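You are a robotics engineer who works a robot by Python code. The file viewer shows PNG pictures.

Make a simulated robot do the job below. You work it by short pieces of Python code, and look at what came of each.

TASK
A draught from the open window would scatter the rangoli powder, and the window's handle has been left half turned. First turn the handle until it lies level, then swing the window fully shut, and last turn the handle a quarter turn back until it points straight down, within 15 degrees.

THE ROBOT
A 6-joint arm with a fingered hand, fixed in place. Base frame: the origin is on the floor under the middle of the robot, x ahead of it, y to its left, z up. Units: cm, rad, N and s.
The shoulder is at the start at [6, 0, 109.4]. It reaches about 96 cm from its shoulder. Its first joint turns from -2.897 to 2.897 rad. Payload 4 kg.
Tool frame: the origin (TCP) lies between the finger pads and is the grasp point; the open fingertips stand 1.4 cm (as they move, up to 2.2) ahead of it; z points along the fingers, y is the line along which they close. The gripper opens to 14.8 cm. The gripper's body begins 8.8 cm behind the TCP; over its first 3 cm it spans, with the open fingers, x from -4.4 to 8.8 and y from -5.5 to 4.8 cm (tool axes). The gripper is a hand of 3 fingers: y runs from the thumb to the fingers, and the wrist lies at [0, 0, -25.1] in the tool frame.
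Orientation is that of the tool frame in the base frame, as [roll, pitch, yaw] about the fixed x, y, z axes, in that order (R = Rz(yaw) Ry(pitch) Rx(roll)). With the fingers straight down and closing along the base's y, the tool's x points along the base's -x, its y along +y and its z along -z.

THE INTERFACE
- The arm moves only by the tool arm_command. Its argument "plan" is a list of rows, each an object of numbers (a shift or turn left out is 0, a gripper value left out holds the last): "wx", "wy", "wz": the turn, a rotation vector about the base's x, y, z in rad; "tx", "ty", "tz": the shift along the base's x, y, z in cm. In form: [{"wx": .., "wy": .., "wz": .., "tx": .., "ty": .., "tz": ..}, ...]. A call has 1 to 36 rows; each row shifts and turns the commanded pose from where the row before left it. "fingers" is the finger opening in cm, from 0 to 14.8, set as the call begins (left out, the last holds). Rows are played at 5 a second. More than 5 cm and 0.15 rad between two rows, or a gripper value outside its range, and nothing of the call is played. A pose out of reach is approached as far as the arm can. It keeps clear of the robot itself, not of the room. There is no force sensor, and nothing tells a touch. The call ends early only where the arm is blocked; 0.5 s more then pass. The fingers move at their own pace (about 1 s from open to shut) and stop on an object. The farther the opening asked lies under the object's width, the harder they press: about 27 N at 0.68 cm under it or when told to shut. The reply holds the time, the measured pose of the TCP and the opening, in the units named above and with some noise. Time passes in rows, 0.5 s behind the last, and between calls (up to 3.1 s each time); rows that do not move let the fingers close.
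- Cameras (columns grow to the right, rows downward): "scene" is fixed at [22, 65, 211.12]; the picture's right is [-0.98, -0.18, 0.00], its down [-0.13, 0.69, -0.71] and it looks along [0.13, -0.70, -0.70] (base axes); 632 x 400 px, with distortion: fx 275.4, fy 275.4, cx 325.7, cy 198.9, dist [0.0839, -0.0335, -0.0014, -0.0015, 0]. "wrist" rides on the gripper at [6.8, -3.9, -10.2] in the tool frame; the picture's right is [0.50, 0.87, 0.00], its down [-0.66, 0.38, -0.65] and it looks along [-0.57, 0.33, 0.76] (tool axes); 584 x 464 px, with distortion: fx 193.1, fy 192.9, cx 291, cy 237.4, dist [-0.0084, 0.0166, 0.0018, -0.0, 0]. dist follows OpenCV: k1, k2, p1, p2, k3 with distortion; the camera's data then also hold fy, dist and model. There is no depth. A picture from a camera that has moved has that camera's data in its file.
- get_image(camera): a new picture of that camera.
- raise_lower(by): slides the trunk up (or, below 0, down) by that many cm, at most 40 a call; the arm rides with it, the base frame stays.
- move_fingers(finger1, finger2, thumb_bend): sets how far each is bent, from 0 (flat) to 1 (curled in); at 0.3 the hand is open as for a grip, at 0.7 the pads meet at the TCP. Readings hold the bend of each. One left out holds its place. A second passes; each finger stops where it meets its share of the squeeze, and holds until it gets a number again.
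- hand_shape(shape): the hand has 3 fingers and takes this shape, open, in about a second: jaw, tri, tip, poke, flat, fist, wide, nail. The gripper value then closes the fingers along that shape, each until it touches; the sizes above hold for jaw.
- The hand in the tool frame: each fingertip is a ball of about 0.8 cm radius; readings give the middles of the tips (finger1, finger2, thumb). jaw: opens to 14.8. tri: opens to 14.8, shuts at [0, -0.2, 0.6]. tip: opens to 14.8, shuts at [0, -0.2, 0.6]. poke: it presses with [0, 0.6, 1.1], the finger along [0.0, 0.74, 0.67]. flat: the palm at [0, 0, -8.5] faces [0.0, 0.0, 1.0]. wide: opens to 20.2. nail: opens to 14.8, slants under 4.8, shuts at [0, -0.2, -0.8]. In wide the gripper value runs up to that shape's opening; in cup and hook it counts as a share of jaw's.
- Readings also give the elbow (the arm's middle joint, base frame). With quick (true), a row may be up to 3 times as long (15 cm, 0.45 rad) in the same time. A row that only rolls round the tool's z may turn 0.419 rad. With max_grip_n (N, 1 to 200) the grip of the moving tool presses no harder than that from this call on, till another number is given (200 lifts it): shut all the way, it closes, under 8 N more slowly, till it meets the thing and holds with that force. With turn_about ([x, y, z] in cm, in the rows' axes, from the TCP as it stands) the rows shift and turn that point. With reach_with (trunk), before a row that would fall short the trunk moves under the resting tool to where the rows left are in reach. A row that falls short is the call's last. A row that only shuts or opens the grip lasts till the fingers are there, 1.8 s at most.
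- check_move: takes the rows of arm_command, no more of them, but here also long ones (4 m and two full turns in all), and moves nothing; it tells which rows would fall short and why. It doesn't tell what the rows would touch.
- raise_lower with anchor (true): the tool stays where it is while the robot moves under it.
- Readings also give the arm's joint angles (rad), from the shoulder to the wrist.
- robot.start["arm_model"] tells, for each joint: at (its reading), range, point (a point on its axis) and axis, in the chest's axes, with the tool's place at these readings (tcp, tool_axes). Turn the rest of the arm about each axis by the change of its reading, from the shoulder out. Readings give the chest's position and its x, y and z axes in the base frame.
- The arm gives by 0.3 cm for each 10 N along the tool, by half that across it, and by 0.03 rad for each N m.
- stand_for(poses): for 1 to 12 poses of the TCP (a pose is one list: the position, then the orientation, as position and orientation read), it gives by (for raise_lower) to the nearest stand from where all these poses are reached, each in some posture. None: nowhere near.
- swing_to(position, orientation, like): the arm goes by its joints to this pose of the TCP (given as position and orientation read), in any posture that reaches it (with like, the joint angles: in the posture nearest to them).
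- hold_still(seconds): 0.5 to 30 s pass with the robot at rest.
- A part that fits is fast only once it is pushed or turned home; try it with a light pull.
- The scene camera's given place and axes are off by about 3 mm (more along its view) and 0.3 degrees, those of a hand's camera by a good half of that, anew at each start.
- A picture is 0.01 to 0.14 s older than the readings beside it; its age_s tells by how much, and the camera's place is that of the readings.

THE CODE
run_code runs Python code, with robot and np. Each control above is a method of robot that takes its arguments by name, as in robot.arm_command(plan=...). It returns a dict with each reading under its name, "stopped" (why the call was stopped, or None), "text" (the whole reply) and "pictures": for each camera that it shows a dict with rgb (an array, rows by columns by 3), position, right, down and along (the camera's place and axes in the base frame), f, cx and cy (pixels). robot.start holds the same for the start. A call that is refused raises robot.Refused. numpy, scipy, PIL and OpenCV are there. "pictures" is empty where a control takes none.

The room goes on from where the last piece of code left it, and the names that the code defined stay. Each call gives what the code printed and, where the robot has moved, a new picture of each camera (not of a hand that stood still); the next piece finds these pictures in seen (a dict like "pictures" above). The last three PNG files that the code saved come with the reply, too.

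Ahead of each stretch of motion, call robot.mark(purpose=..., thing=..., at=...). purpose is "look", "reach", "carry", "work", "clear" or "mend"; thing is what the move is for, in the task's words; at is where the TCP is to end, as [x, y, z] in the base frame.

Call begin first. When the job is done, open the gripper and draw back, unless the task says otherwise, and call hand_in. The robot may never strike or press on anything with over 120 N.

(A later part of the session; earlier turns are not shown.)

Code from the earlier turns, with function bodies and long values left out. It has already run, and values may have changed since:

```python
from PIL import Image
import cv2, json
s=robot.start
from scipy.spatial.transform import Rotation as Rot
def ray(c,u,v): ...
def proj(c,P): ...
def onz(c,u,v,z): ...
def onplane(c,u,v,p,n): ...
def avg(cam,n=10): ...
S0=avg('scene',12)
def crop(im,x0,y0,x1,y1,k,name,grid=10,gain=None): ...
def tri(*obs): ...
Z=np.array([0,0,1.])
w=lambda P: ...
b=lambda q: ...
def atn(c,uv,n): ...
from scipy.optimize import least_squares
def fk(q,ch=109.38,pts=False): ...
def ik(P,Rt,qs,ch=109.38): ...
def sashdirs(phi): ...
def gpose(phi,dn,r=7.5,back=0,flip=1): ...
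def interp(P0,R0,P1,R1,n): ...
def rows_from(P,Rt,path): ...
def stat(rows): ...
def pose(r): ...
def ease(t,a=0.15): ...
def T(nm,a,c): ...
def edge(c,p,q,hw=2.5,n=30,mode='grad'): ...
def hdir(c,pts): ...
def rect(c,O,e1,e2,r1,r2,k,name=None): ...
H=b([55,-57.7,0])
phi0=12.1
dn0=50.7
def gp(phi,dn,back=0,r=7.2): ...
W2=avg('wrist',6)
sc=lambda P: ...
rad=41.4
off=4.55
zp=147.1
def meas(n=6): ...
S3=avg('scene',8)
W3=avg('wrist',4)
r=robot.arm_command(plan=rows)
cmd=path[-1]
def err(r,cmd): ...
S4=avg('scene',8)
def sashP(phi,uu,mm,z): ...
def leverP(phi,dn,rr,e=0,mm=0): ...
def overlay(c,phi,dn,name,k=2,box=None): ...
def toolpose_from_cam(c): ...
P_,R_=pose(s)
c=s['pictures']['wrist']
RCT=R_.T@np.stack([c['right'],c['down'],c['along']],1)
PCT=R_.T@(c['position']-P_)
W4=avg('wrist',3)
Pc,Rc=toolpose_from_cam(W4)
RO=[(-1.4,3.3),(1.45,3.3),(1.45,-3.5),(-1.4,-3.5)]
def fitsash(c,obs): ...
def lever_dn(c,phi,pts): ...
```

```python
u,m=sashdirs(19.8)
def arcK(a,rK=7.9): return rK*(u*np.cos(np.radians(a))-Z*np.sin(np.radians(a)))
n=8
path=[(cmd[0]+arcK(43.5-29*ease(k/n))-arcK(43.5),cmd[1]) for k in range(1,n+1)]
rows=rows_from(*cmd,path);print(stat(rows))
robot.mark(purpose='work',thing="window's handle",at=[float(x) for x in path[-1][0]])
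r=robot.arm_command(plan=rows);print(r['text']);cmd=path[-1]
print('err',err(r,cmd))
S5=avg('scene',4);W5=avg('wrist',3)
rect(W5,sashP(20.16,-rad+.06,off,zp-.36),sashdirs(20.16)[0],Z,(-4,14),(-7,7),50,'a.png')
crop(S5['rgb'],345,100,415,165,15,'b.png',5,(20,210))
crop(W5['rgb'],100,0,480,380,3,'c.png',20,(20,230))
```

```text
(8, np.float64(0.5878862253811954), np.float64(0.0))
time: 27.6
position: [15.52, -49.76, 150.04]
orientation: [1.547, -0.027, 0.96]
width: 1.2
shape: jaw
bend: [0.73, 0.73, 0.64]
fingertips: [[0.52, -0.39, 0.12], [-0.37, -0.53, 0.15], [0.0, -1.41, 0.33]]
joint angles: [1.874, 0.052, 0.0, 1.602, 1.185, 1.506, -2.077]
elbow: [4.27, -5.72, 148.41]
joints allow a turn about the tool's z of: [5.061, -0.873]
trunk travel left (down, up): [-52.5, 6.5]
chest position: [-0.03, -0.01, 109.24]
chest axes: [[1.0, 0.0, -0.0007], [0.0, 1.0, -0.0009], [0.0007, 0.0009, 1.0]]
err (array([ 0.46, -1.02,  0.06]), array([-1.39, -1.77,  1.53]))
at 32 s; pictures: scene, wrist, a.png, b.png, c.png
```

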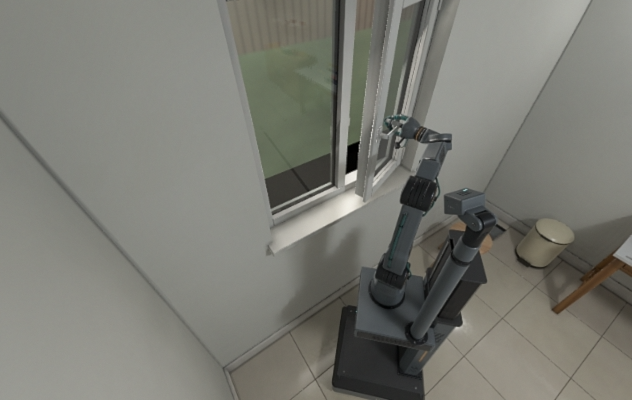

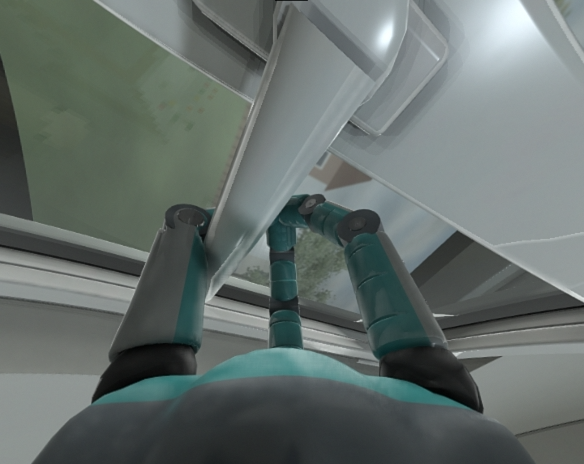

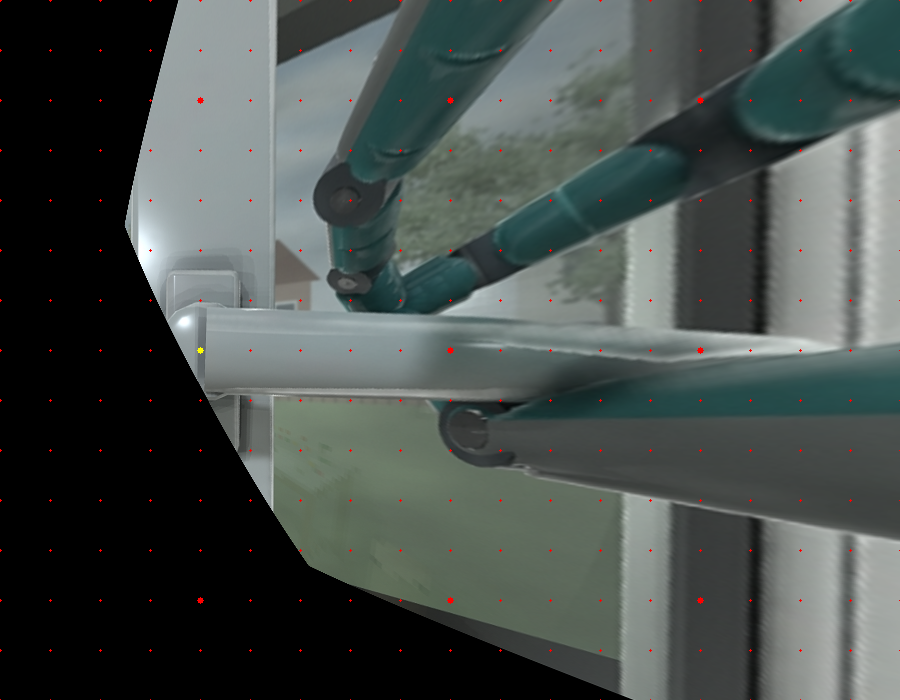

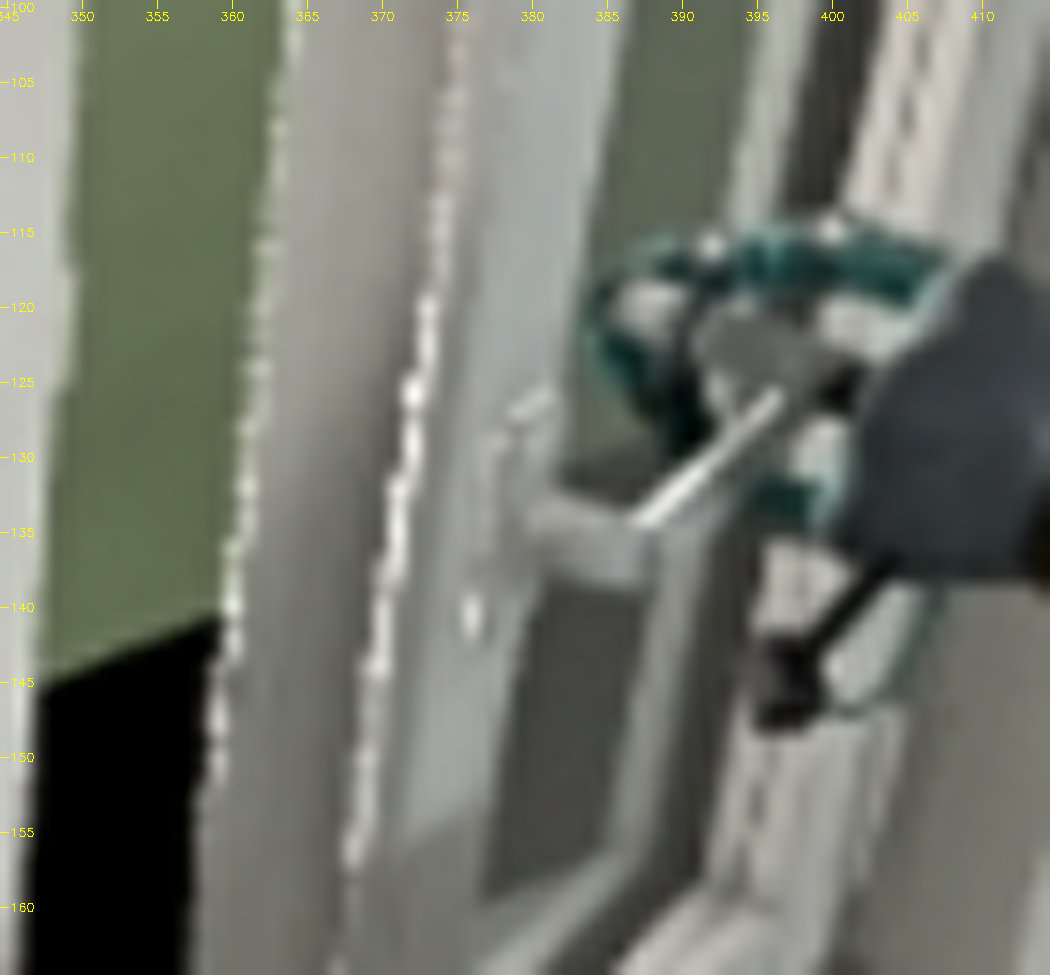

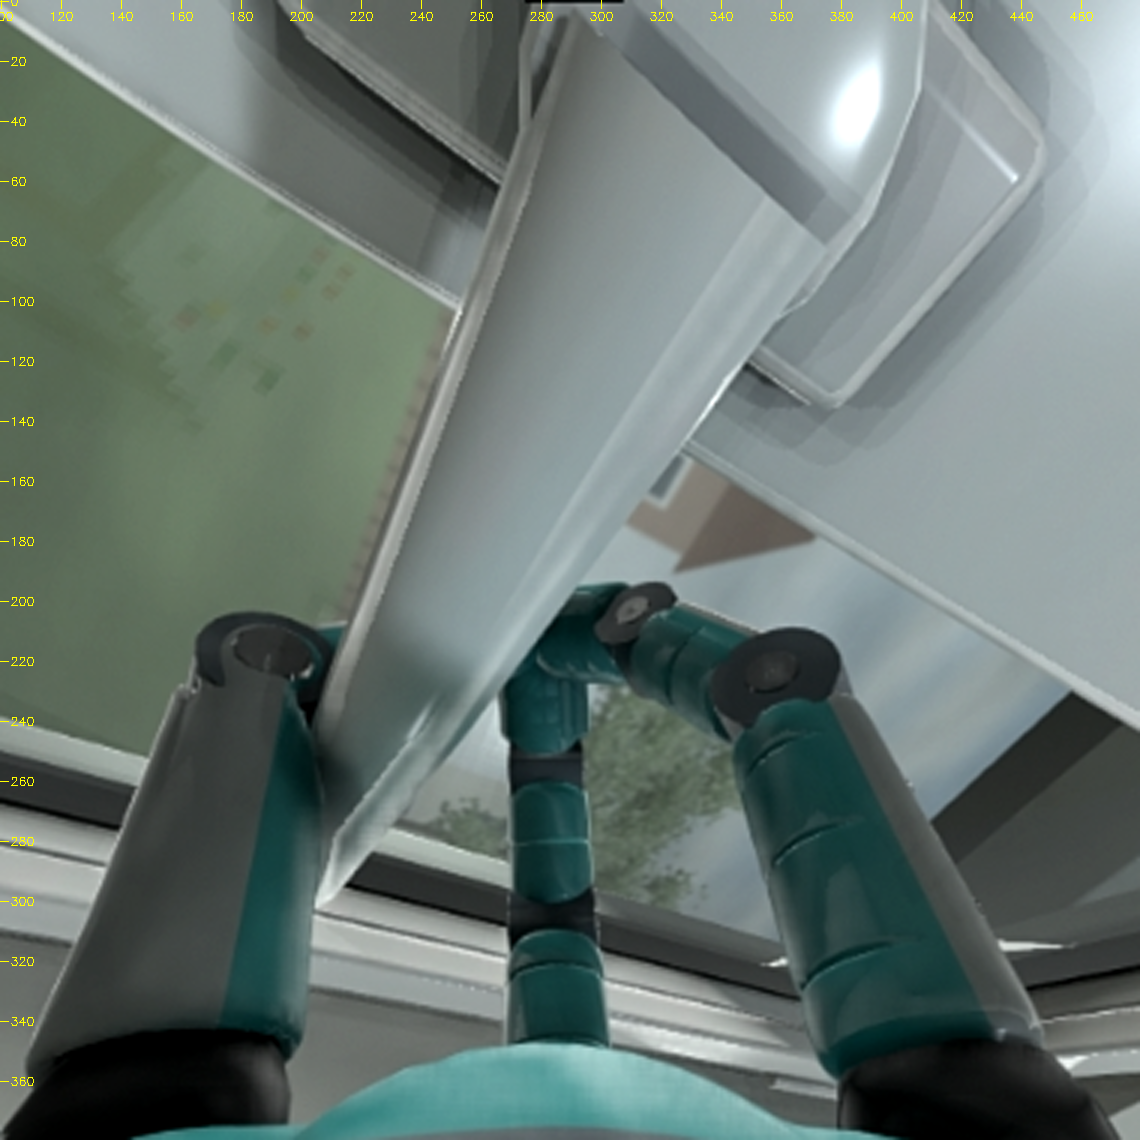

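```python
print('W5',lever_dn(W5,19.8,edge(W5,(249,112),(214,208),3)),lever_dn(W5,19.8,edge(W5,(326,152),(293,193),3)))
def tool_ray(uv,x=0.9):
    c=dict(W5);c['position']=PCT;c['right'],c['down'],c['along']=RCT.T
    return onplane(c,*uv,[x,0,0],np.array([1.,0,0]))
for x in (0.7,0.9,1.1):
    print(x,'W5 knuckle',tool_ray((190,217.5),x),'W3 knuckle',tool_ray((187.5,215.5),x),'W3 dip',tool_ray((248,205),x),'W2',tool_ray((129,208),x),tool_ray((202,186),x),'W0',tool_ray((128,207),x),tool_ray((143,159),x))
Pc,Rc=toolpose_from_cam(W5)
print(fitsash(W5,[(0,(449,49)),(1,(378,137)),(2,(196,8))][:2]))
print([Rc.T@(leverP(19.9,1.5,rr)-Pc) for rr in (0,4,8,12.6)])
print('sash',hdir(S5,edge(S5,(374,192),(397,167),2)),hdir(S5,edge(S5,(375,176),(388,160),2)))
overlay(W5,19.9,1.5,'a.png')
crop(W3['rgb'],90,170,300,400,5,'b.png',10,(20,230))
```

```text
W5 1.3 -1.0
0.7 W5 knuckle [ 0.7  -5.4  -3.67] W3 knuckle [ 0.7  -5.52 -3.62] W3 dip [ 0.7  -3.32 -0.99] W2 [ 0.7  -7.21 -4.37] [ 0.7  -5.77 -1.17] W0 [ 0.7  -7.26 -4.34] [ 0.7  -8.44 -1.15]
0.9 W5 knuckle [ 0.9  -5.35 -3.89] W3 knuckle [ 0.9  -5.47 -3.83] W3 dip [ 0.9  -3.35 -1.3 ] W2 [ 0.9  -7.11 -4.57] [ 0.9  -5.72 -1.46] W0 [ 0.9  -7.15 -4.54] [ 0.9  -8.29 -1.45]
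1.1 W5 knuckle [ 1.1  -5.31 -4.11] W3 knuckle [ 1.1  -5.42 -4.05] W3 dip [ 1.1  -3.37 -1.6 ] W2 [ 1.1  -7.   -4.76] [ 1.1  -5.66 -1.76] W0 [ 1.1  -7.05 -4.73] [ 1.1  -8.15 -1.75]
(array([19.02,  0.15,  0.13]), array([ 0.88,  0.83, -1.17, -1.17]))
[array([ 7.59, -3.24, -5.86]), array([ 3.64, -3.26, -5.23]), array([-0.3 , -3.28, -4.59]), array([-4.85, -3.31, -3.85])]
sash 20.04 20.08
at 32 s; pictures: a.png, b.png
```

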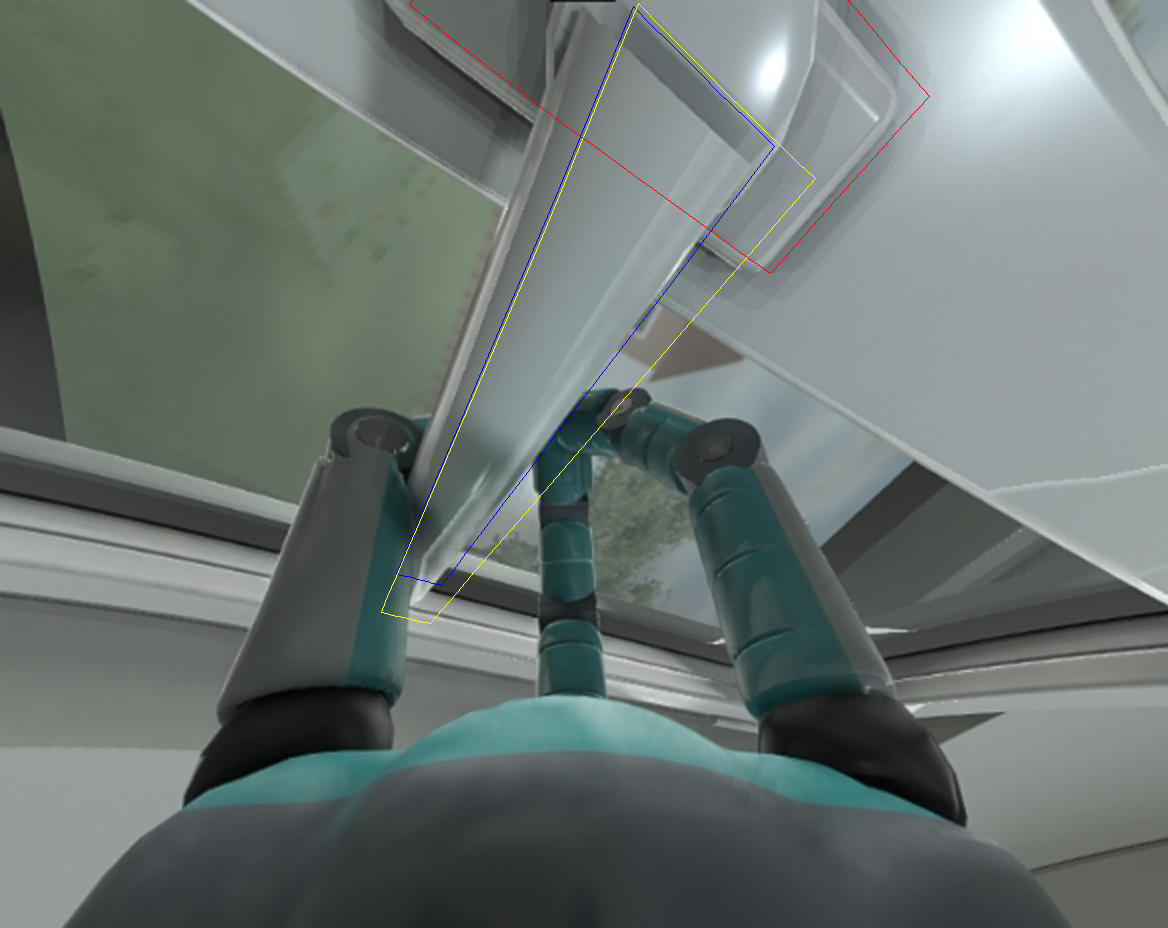

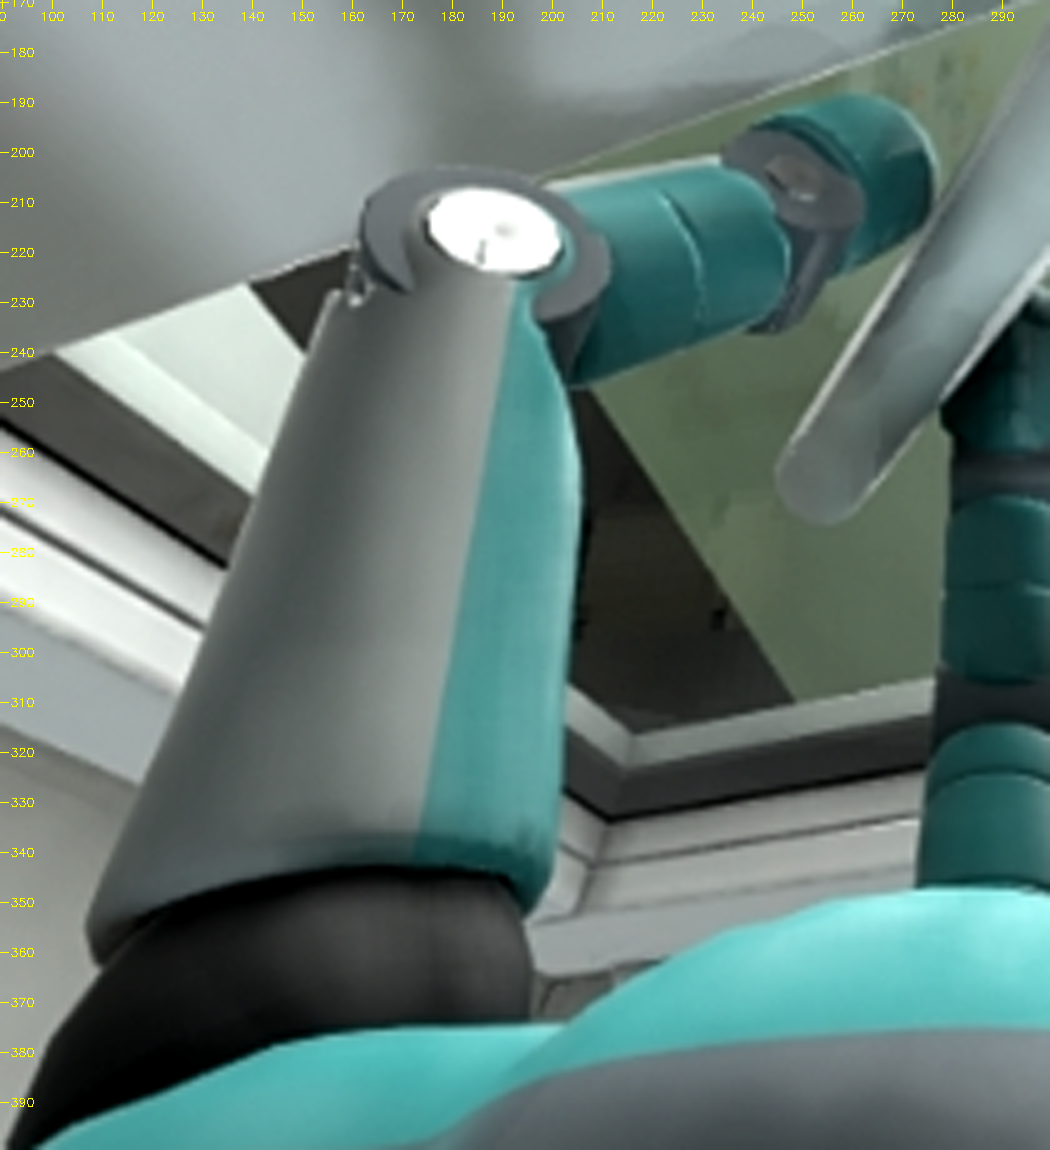

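```python
def hp(phi,dn,rr,ly,lz,yaw=None,roll=None):
    _,Rt=gpose(phi if yaw is None else yaw,dn if roll is None else roll,0,0,-1)
    return leverP(phi,dn,rr)-Rt@np.array([0,ly,lz]),Rt
print('lever in commanded frame',cmd[1].T@(leverP(20,1,7.9)-cmd[0]))
wp=[hp(20,0,8.3,-3.3,-4.4,12.1),hp(20,0,9.2,-2.2,-4.3,12.1),hp(20,0,9.8,-1.5,-3.6,12.1),hp(20,0,10,-1.3,-2.2,12.1),hp(20,0,10,-1.3,-0.5,12.1),hp(20,0,10,-1.3,1.2,12.1),hp(20,0,10,-1.4,2.5,12.1),hp(20,0,10,-1.6,3.2,12.1)]
rows=rows_from(*cmd,wp);print(stat(rows),[w(p[0]) for p in [cmd]+wp])
robot.mark(purpose='mend',thing="window's handle",at=[float(x) for x in wp[-1][0]])
r=robot.arm_command(plan=rows,fingers=6.5);print(r['text']);cmd=wp[-1]
print('err',err(r,cmd))
S6=avg('scene',4);W6=avg('wrist',3)
print('sash',hdir(S6,edge(S6,(374,192),(397,167),2)),hdir(S6,edge(S6,(375,176),(388,160),2)))
rect(W6,sashP(20,-rad,off,zp),sashdirs(20)[0],Z,(-4,14),(-7,7),50,'a.png')
overlay(W6,20,0,'b.png')
```

```text
lever in commanded frame [ 0.26 -4.1  -4.42]
(8, np.float64(1.7000000000000022), np.float64(0.0)) [array([ 24.4 , -46.34, 151.06]), array([ 24.53, -46.41, 150.4 ]), array([ 25.4 , -46.62, 149.3 ]), array([ 26.11, -46.14, 148.6 ]), array([ 26.59, -44.84, 148.4 ]), array([ 26.95, -43.17, 148.4 ]), array([ 27.3 , -41.51, 148.4 ]), array([ 27.57, -40.24, 148.5 ]), array([ 27.72, -39.56, 148.7 ])]
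time: 34.6
position: [8.1, -47.67, 148.73]
orientation: [1.572, 0.001, 0.988]
width: 6.52
shape: jaw
bend: [0.52, 0.53, 0.52]
fingertips: [[3.49, 1.99, 0.67], [-3.51, 2.08, 0.58], [0.05, -4.09, 0.65]]
joint angles: [2.073, 0.087, 0.0, 1.58, 1.014, 1.799, -2.232]
elbow: [2.52, -6.26, 148.2]
joints allow a turn about the tool's z of: [5.236, -0.698]
trunk travel left (down, up): [-52.5, 6.5]
chest position: [-0.07, -0.06, 109.39]
chest axes: [[1.0, 0.0, 0.0009], [0.0, 1.0, 0.0002], [-0.0009, -0.0002, 1.0]]
err (array([-0.03,  0.03,  0.04]), array([ 0.07, -0.15, -0.06]))
sash 20.07 19.92
at 35 s; pictures: scene, wrist, a.png, b.png
```

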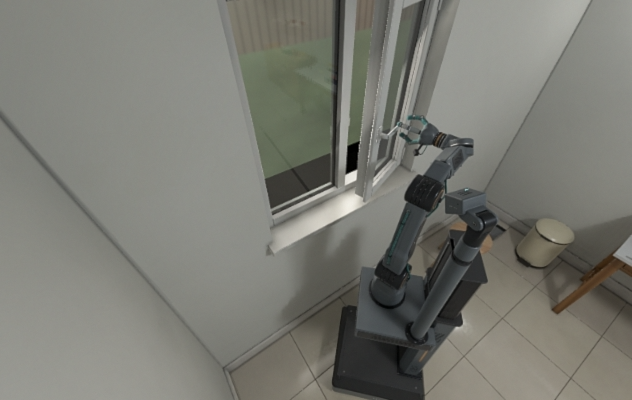

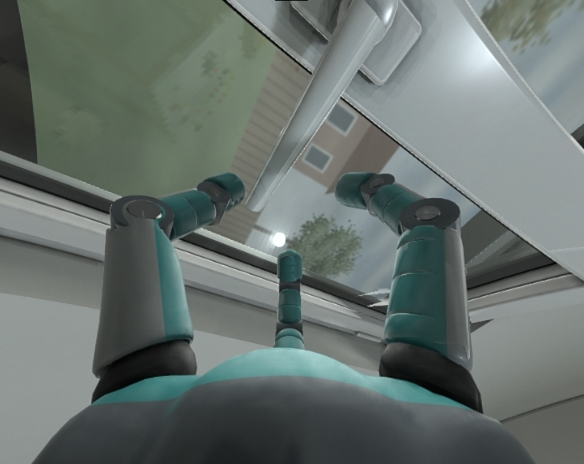

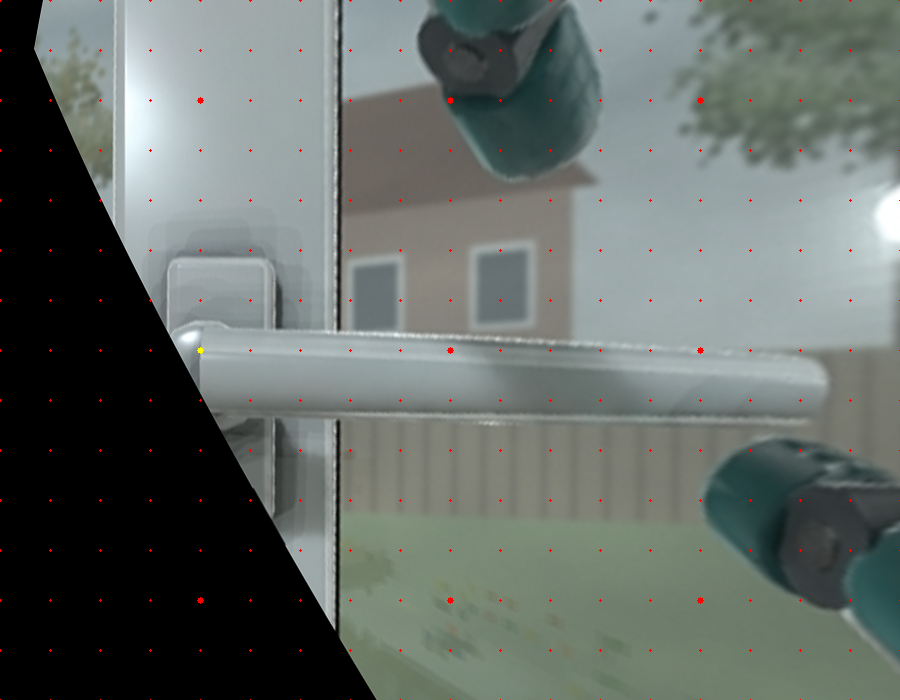

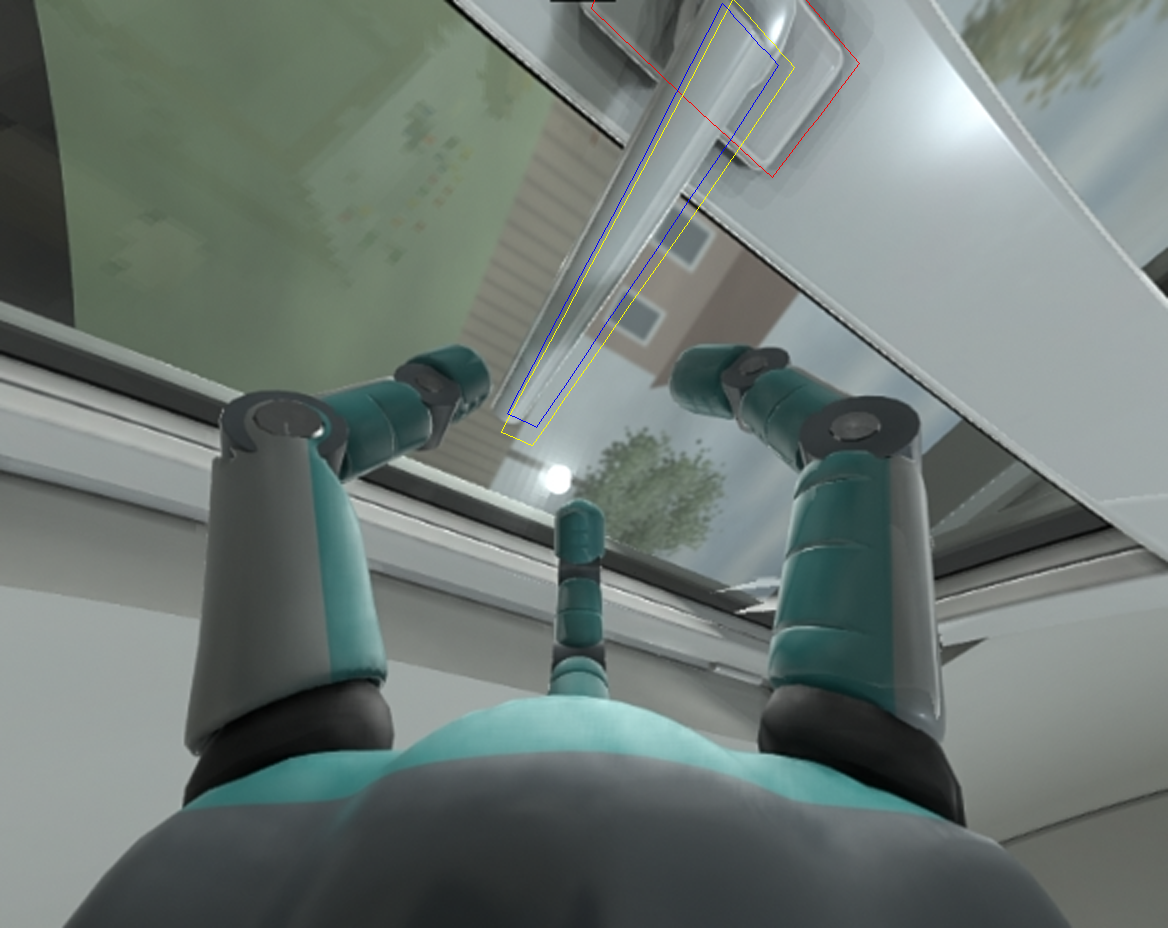

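```python
zp=146.85;DN=1.5;LY,LZ=-4.1,-0.3
wp=[hp(20,DN,10,-2.4,3.2,12.1,0),hp(20,DN,10,-3.4,3.0,12.1,0),hp(20,DN,10,-4.0,2.4,12.1,0),hp(20,DN,10,LY,1.4,12.1,0),hp(20,DN,10,LY,0.5,12.1,0),hp(20,DN,10,LY,LZ,12.1,0)]
def ease_out(t,a=0.35):
    v=1/(1-a/2);return v*t if t<1-a else 1-v*(1-t)**2/(2*a)
n=15
for k in range(1,n+1):
    ph=20-19*ease_out(k/n);wp.append(hp(ph,DN,10,LY,LZ,ph*12.1/20,0))
rows=rows_from(*cmd,wp);print(stat(rows))
q=np.array(r['joint angles'])
for P,Rt in wp[::5]+[hp(0,d,10,LY,LZ) for d in (0,30,60,90,97)]:
    q,e=ik(P,Rt,q);_,_,L=fk(q,pts=True);print(w(P),q,round(e,3),w(L[5]),w(L[4]))
robot.mark(purpose='work',thing="window",at=[float(x) for x in wp[-1][0]])
r=robot.arm_command(plan=rows,fingers=0);print(r['text']);cmd=wp[-1]
print('err',err(r,cmd))
S7=avg('scene',6);W7=avg('wrist',3)
overlay(W7,1,DN,'a.png')
crop(S7['rgb'],320,90,420,200,10,'b.png',5,(20,210))
```

```text
(21, np.float64(1.0198039027185566), np.float64(0.016212169496303042))
[ 27.72 -39.55 148.99] [ 2.08  0.09  0.    1.57  1.01  1.81 -2.23] 0.0 [ 32.97 -15.04 149.  ] [ 12.68  -9.17 150.95]
[ 26.98 -42.98 150.69] [ 1.99  0.11  0.    1.5   1.06  1.69 -2.12] 0.0 [ 32.24 -18.46 150.7 ] [ 12.48 -10.78 151.44]
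[ 25.25 -46.85 150.69] [ 1.87  0.06  0.    1.56  1.18  1.43 -2.03] 0.0 [ 28.51 -21.99 150.7 ] [  9.87 -11.91 151.67]
[ 24.05 -50.92 150.69] [ 1.73  0.04  0.    1.58  1.29  1.16 -1.95] 0.0 [ 25.29 -25.88 150.7 ] [  8.18 -13.37 151.74]
[ 23.68 -52.9  150.69] [ 1.67  0.04  0.    1.58  1.33  1.04 -1.91] 0.0 [ 23.94 -27.83 150.7 ] [  7.68 -14.25 151.72]
[ 23.6  -53.45 150.95] [ 1.65  0.04  0.    1.57  1.34  1.   -1.89] 0.0 [ 23.6  -28.38 150.96] [  7.57 -14.51 151.8 ]
[ 24.31 -53.45 145.4 ] [ 1.66  0.06  0.    1.72  1.47  1.04 -1.6 ] 0.0 [ 24.31 -28.38 145.41] [  8.47 -15.01 149.91]
[ 22.15 -53.45 140.24] [ 1.62  0.04  0.    1.91  1.62  1.05 -1.31] 0.0 [ 22.15 -28.38 140.25] [  7.63 -15.12 148.2 ]
[ 17.7  -53.45 136.85] [ 1.53 -0.01  0.    2.08  1.79  1.01 -0.96] 0.0 [ 17.7  -28.38 136.86] [  5.2  -14.66 147.13]
[ 16.45 -53.45 136.42] [ 1.5  -0.02  0.    2.12  1.83  1.   -0.87] 0.0 [ 16.46 -28.38 136.43] [  4.47 -14.43 147.01]
time: 39.2
position: [20.37, -54.24, 150.85]
orientation: [1.579, -0.007, 0.79]
width: 0.0
shape: jaw
bend: [0.7, 0.7, 0.7]
fingertips: [[0.49, 0.49, 0.59], [-0.59, 0.56, 0.61], [-0.04, -0.23, 0.58]]
joint angles: [1.662, 0.044, 0.0, 1.564, 1.314, 1.031, -1.883]
elbow: [5.35, -5.37, 148.32]
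joints allow a turn about the tool's z of: [4.887, -1.047]
trunk travel left (down, up): [-52.5, 6.5]
chest position: [-0.07, -0.05, 109.39]
chest axes: [[1.0, 0.0, 0.0008], [0.0, 1.0, 0.0], [-0.0008, 0.0, 1.0]]
err (array([ 0.04,  0.16, -0.  ]), array([0.47, 0.  , 0.4 ]))
at 39 s; pictures: scene, wrist, a.png, b.png
```

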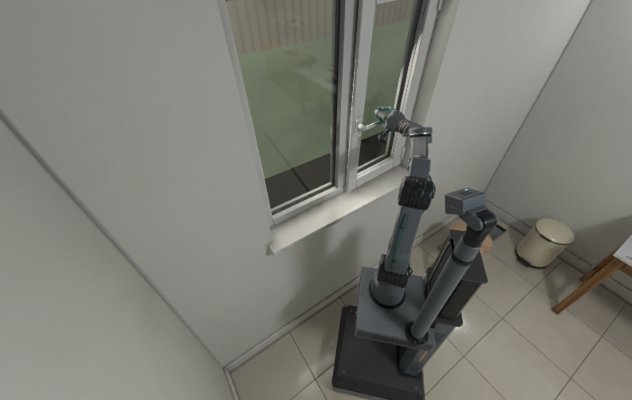

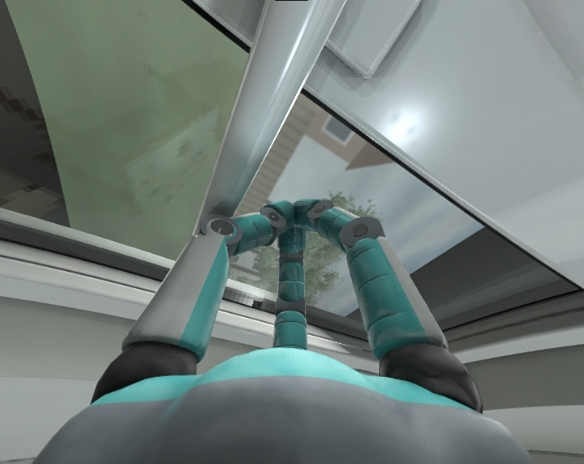

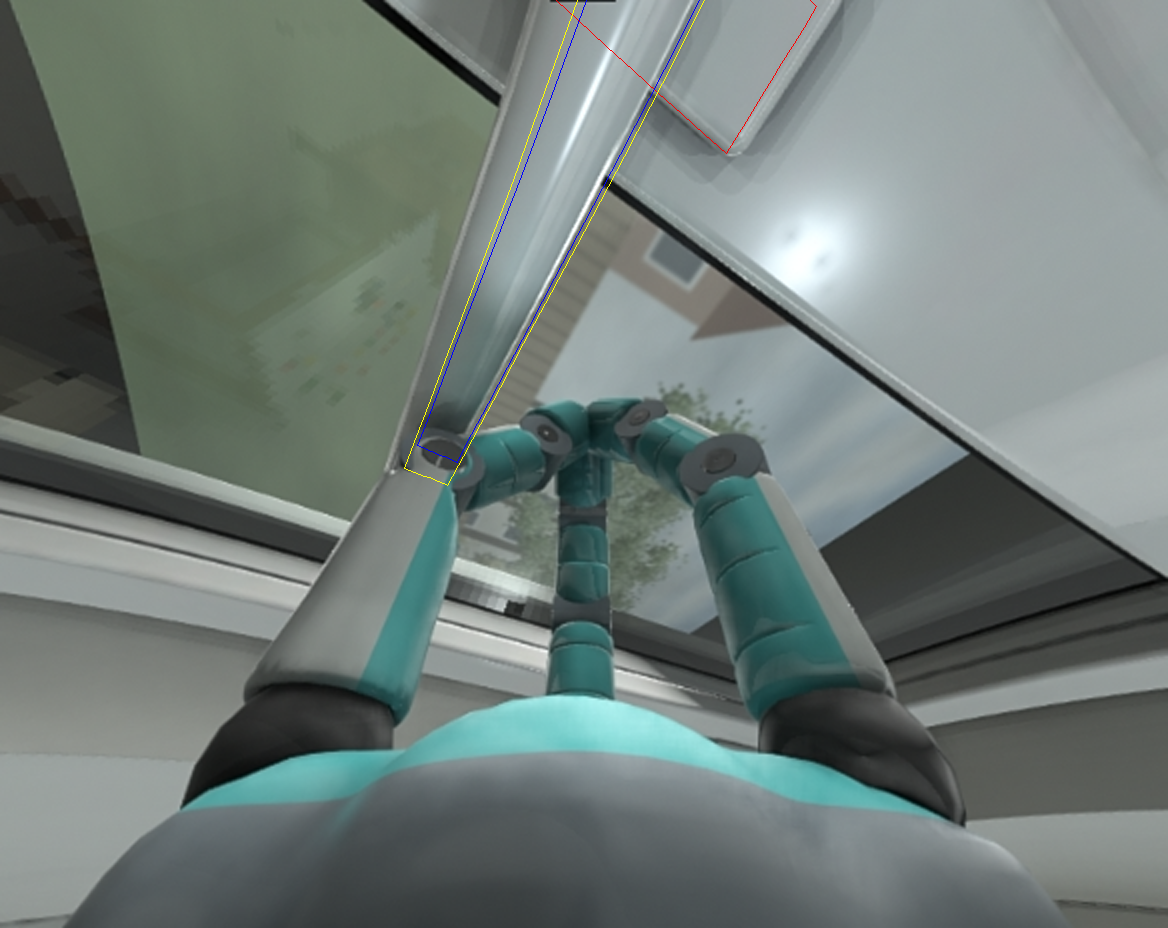

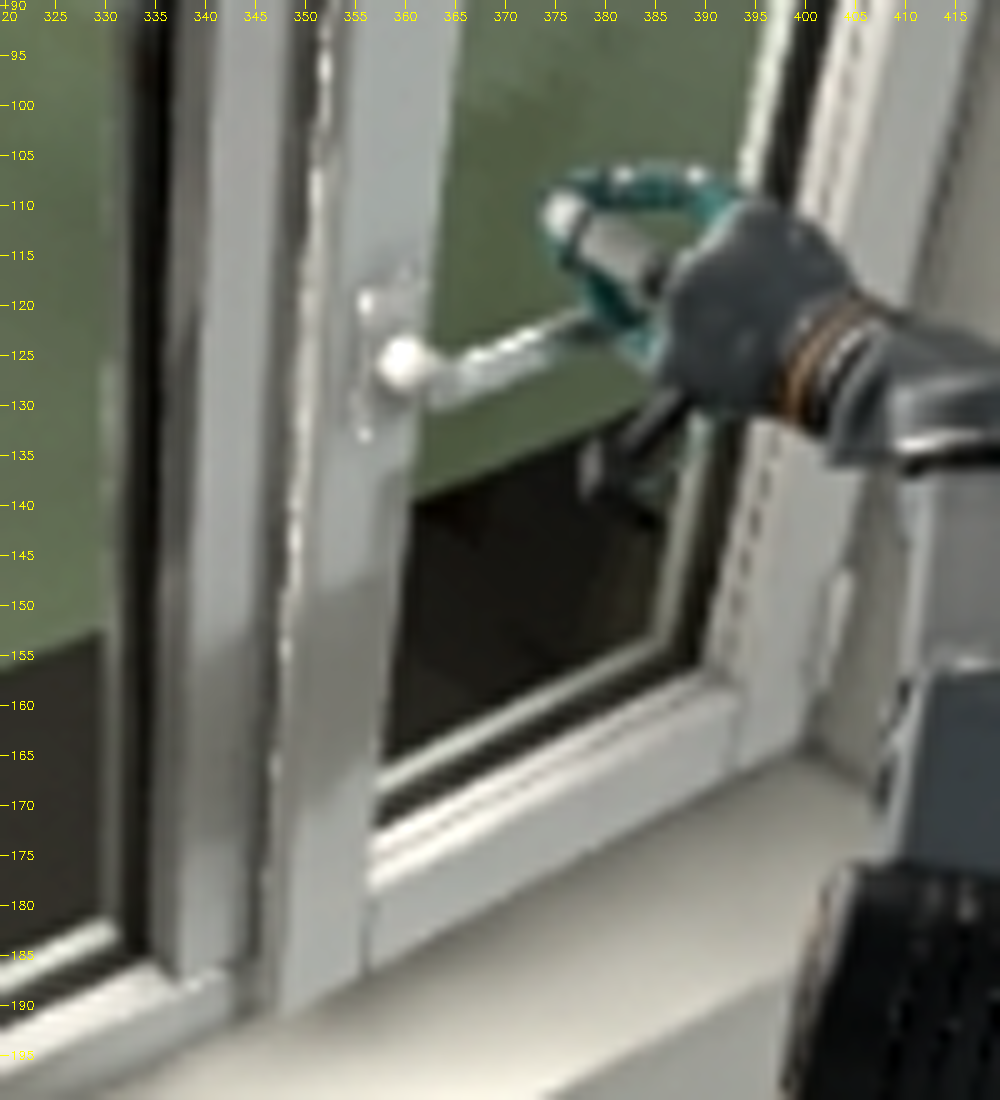

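```python
def stile_phi(c,guess):
    # right (glass side) edge of the handle stile, high in the picture
    pq=proj(c,[sashP(guess,UE,ME,z) for z in (180,160)])
    pts=edge(c,pq[0],pq[1],3,40)
    def f(x):
        l=proj(c,[sashP(x[0],UE,ME,z) for z in np.linspace(155,186,30)]);return np.interp(pts[:,1],l[::-1,1],l[::-1,0])-pts[:,0]
    return round(float(least_squares(f,[guess],loss='soft_l1',f_scale=.2).x[0]),2)
UE,ME=-38.2,-0.3
print([stile_phi(c,g) for c,g in ((S0,12.1),(S3,12.1),(S6,20),(S7,1))])
print('sash',hdir(S7,edge(S7,(358,186),(397,165),2)),hdir(S7,edge(S7,(358,172),(388,156.5),2)),hdir(S7,edge(S7,(358,178),(390,160),2)))
print('fixed',hdir(S7,edge(S7,(275,213),(333,185.5),2)))
print('knuckle',tool_ray((222,228)),'dip',tool_ray((273.5,216.5)))
Pc,Rc=toolpose_from_cam(W7)
print([Rc.T@(leverP(p,DN,10)-Pc) for p in (0,1,2)])
crop(W7['rgb'],170,150,350,290,6,'a.png',10,(20,230))
rect(W7,sashP(1,-rad,off,zp),sashdirs(1)[0],Z,(-4,14),(-7,7),50,'b.png');
```

```text
[13.52, 13.53, 20.7, 3.46]
sash 2.92 3.29 2.76
fixed 0.53
knuckle [ 0.9  -4.08 -3.77] dip [ 0.9  -1.82 -1.28]
[array([-0.1 , -4.29,  0.22]), array([-0.18, -4.29, -0.33]), array([-0.27, -4.3 , -0.87])]
at 39 s; pictures: a.png, b.png
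```

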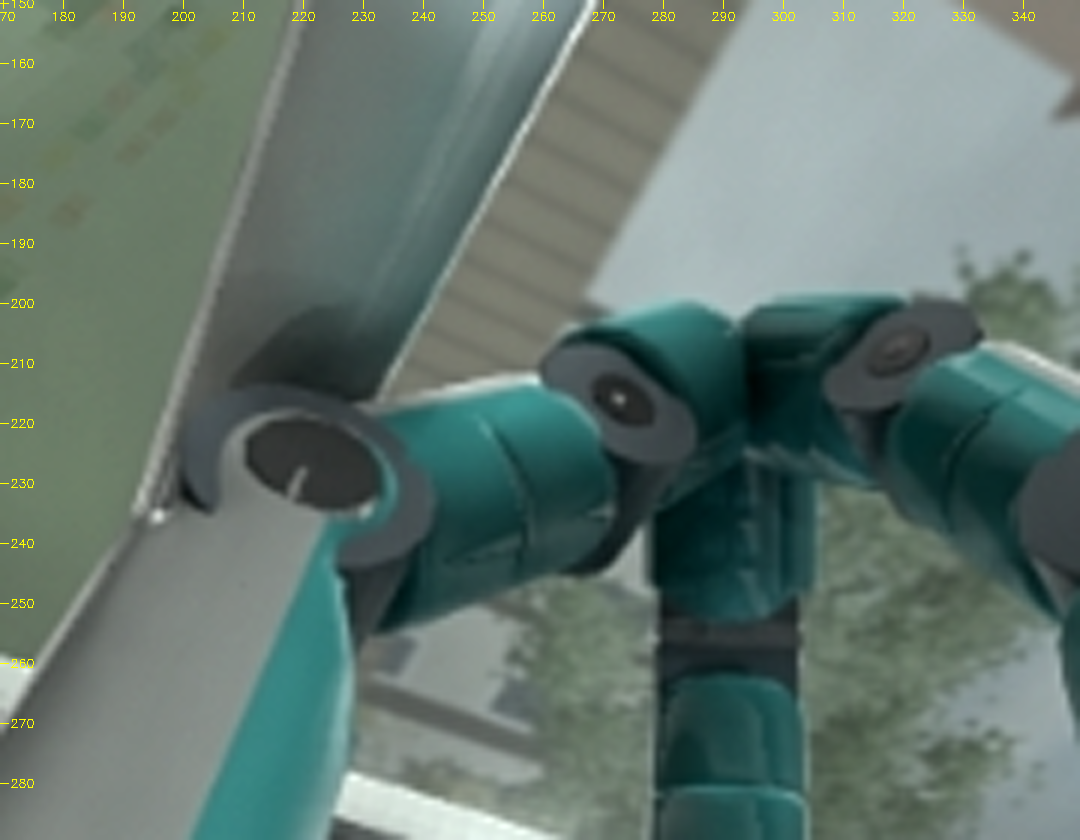

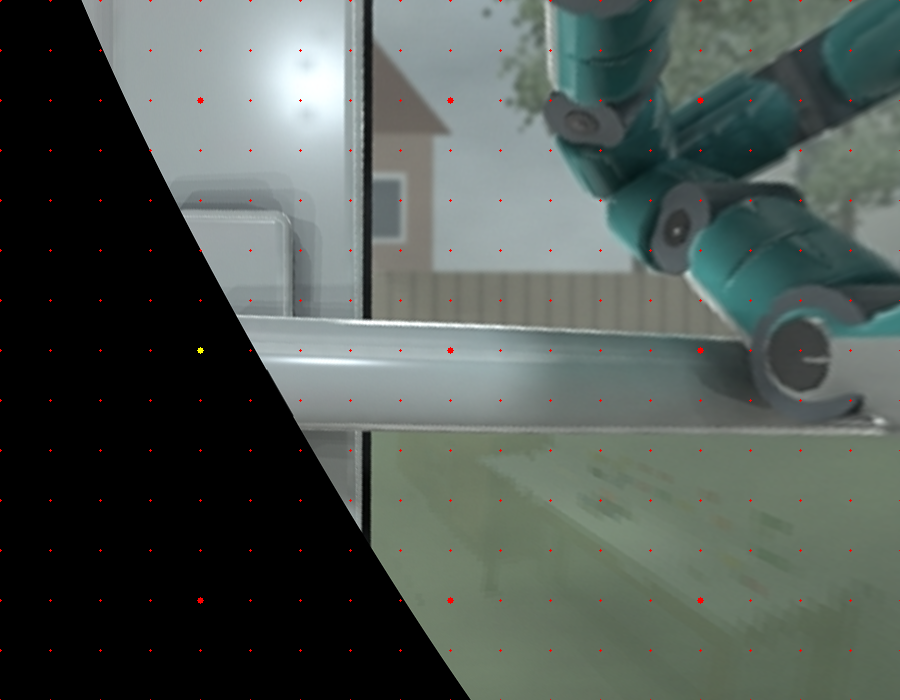

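```python
tgt=hp(0,DN,10,-4.5,-1.95,0,0)
print(cmd[1].T@(tgt[0]-cmd[0]))
wp=interp(*cmd,*tgt,6)
robot.mark(purpose='work',thing="window",at=[float(x) for x in tgt[0]])
r=robot.arm_command(plan=rows_from(*cmd,wp));print(r['text']);cmd=wp[-1]
print('err',err(r,cmd))
S8=avg('scene',6);W8=avg('wrist',3)
def glint(c):
    g=c['rgb'].astype(float).mean(2);out=[]
    ph=stile_phi(c,1)
    return ph
print('stile',stile_phi(S8,0),'sash',hdir(S8,edge(S8,(356,185.5),(397,165),2)),hdir(S8,edge(S8,(357,171),(388,156.3),2)),hdir(S8,edge(S8,(357,177),(390,160),2)))
print(toolpose_from_cam(W8)[0],cmd[0])
crop(S8['rgb'],320,90,420,200,10,'b.png',5,(20,210))
crop(W8['rgb'],170,150,350,290,6,'a.png',10,(20,230))
rect(W8,sashP(0,-rad,off,zp),sashdirs(0)[0],Z,(-4,14),(-7,7),50,'c.png');
```

```text
[0.06 0.4  2.2 ]
time: 40.6
position: [21.79, -55.52, 151.31]
orientation: [1.581, -0.001, 0.781]
width: 0.0
shape: jaw
bend: [0.7, 0.7, 0.7]
fingertips: [[0.49, 0.49, 0.59], [-0.59, 0.56, 0.61], [-0.06, -0.36, 0.67]]
joint angles: [1.614, 0.073, 0.0, 1.513, 1.316, 0.965, -1.84]
elbow: [5.67, -6.92, 148.32]
joints allow a turn about the tool's z of: [4.712, -1.047]
trunk travel left (down, up): [-52.5, 6.5]
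chest position: [-0.27, -0.08, 109.35]
chest axes: [[1.0, -0.0001, 0.0012], [0.0001, 1.0, -0.0004], [-0.0012, 0.0004, 1.0]]
err (array([ 0.07,  0.22, -0.29]), array([0.58, 0.09, 0.06]))
stile 2.45 sash 0.2 0.43 0.12
[ 21.86 -55.46 151.48] [ 21.95 -55.78 151.09]
at 41 s; pictures: scene, wrist, b.png, a.png, c.png
```

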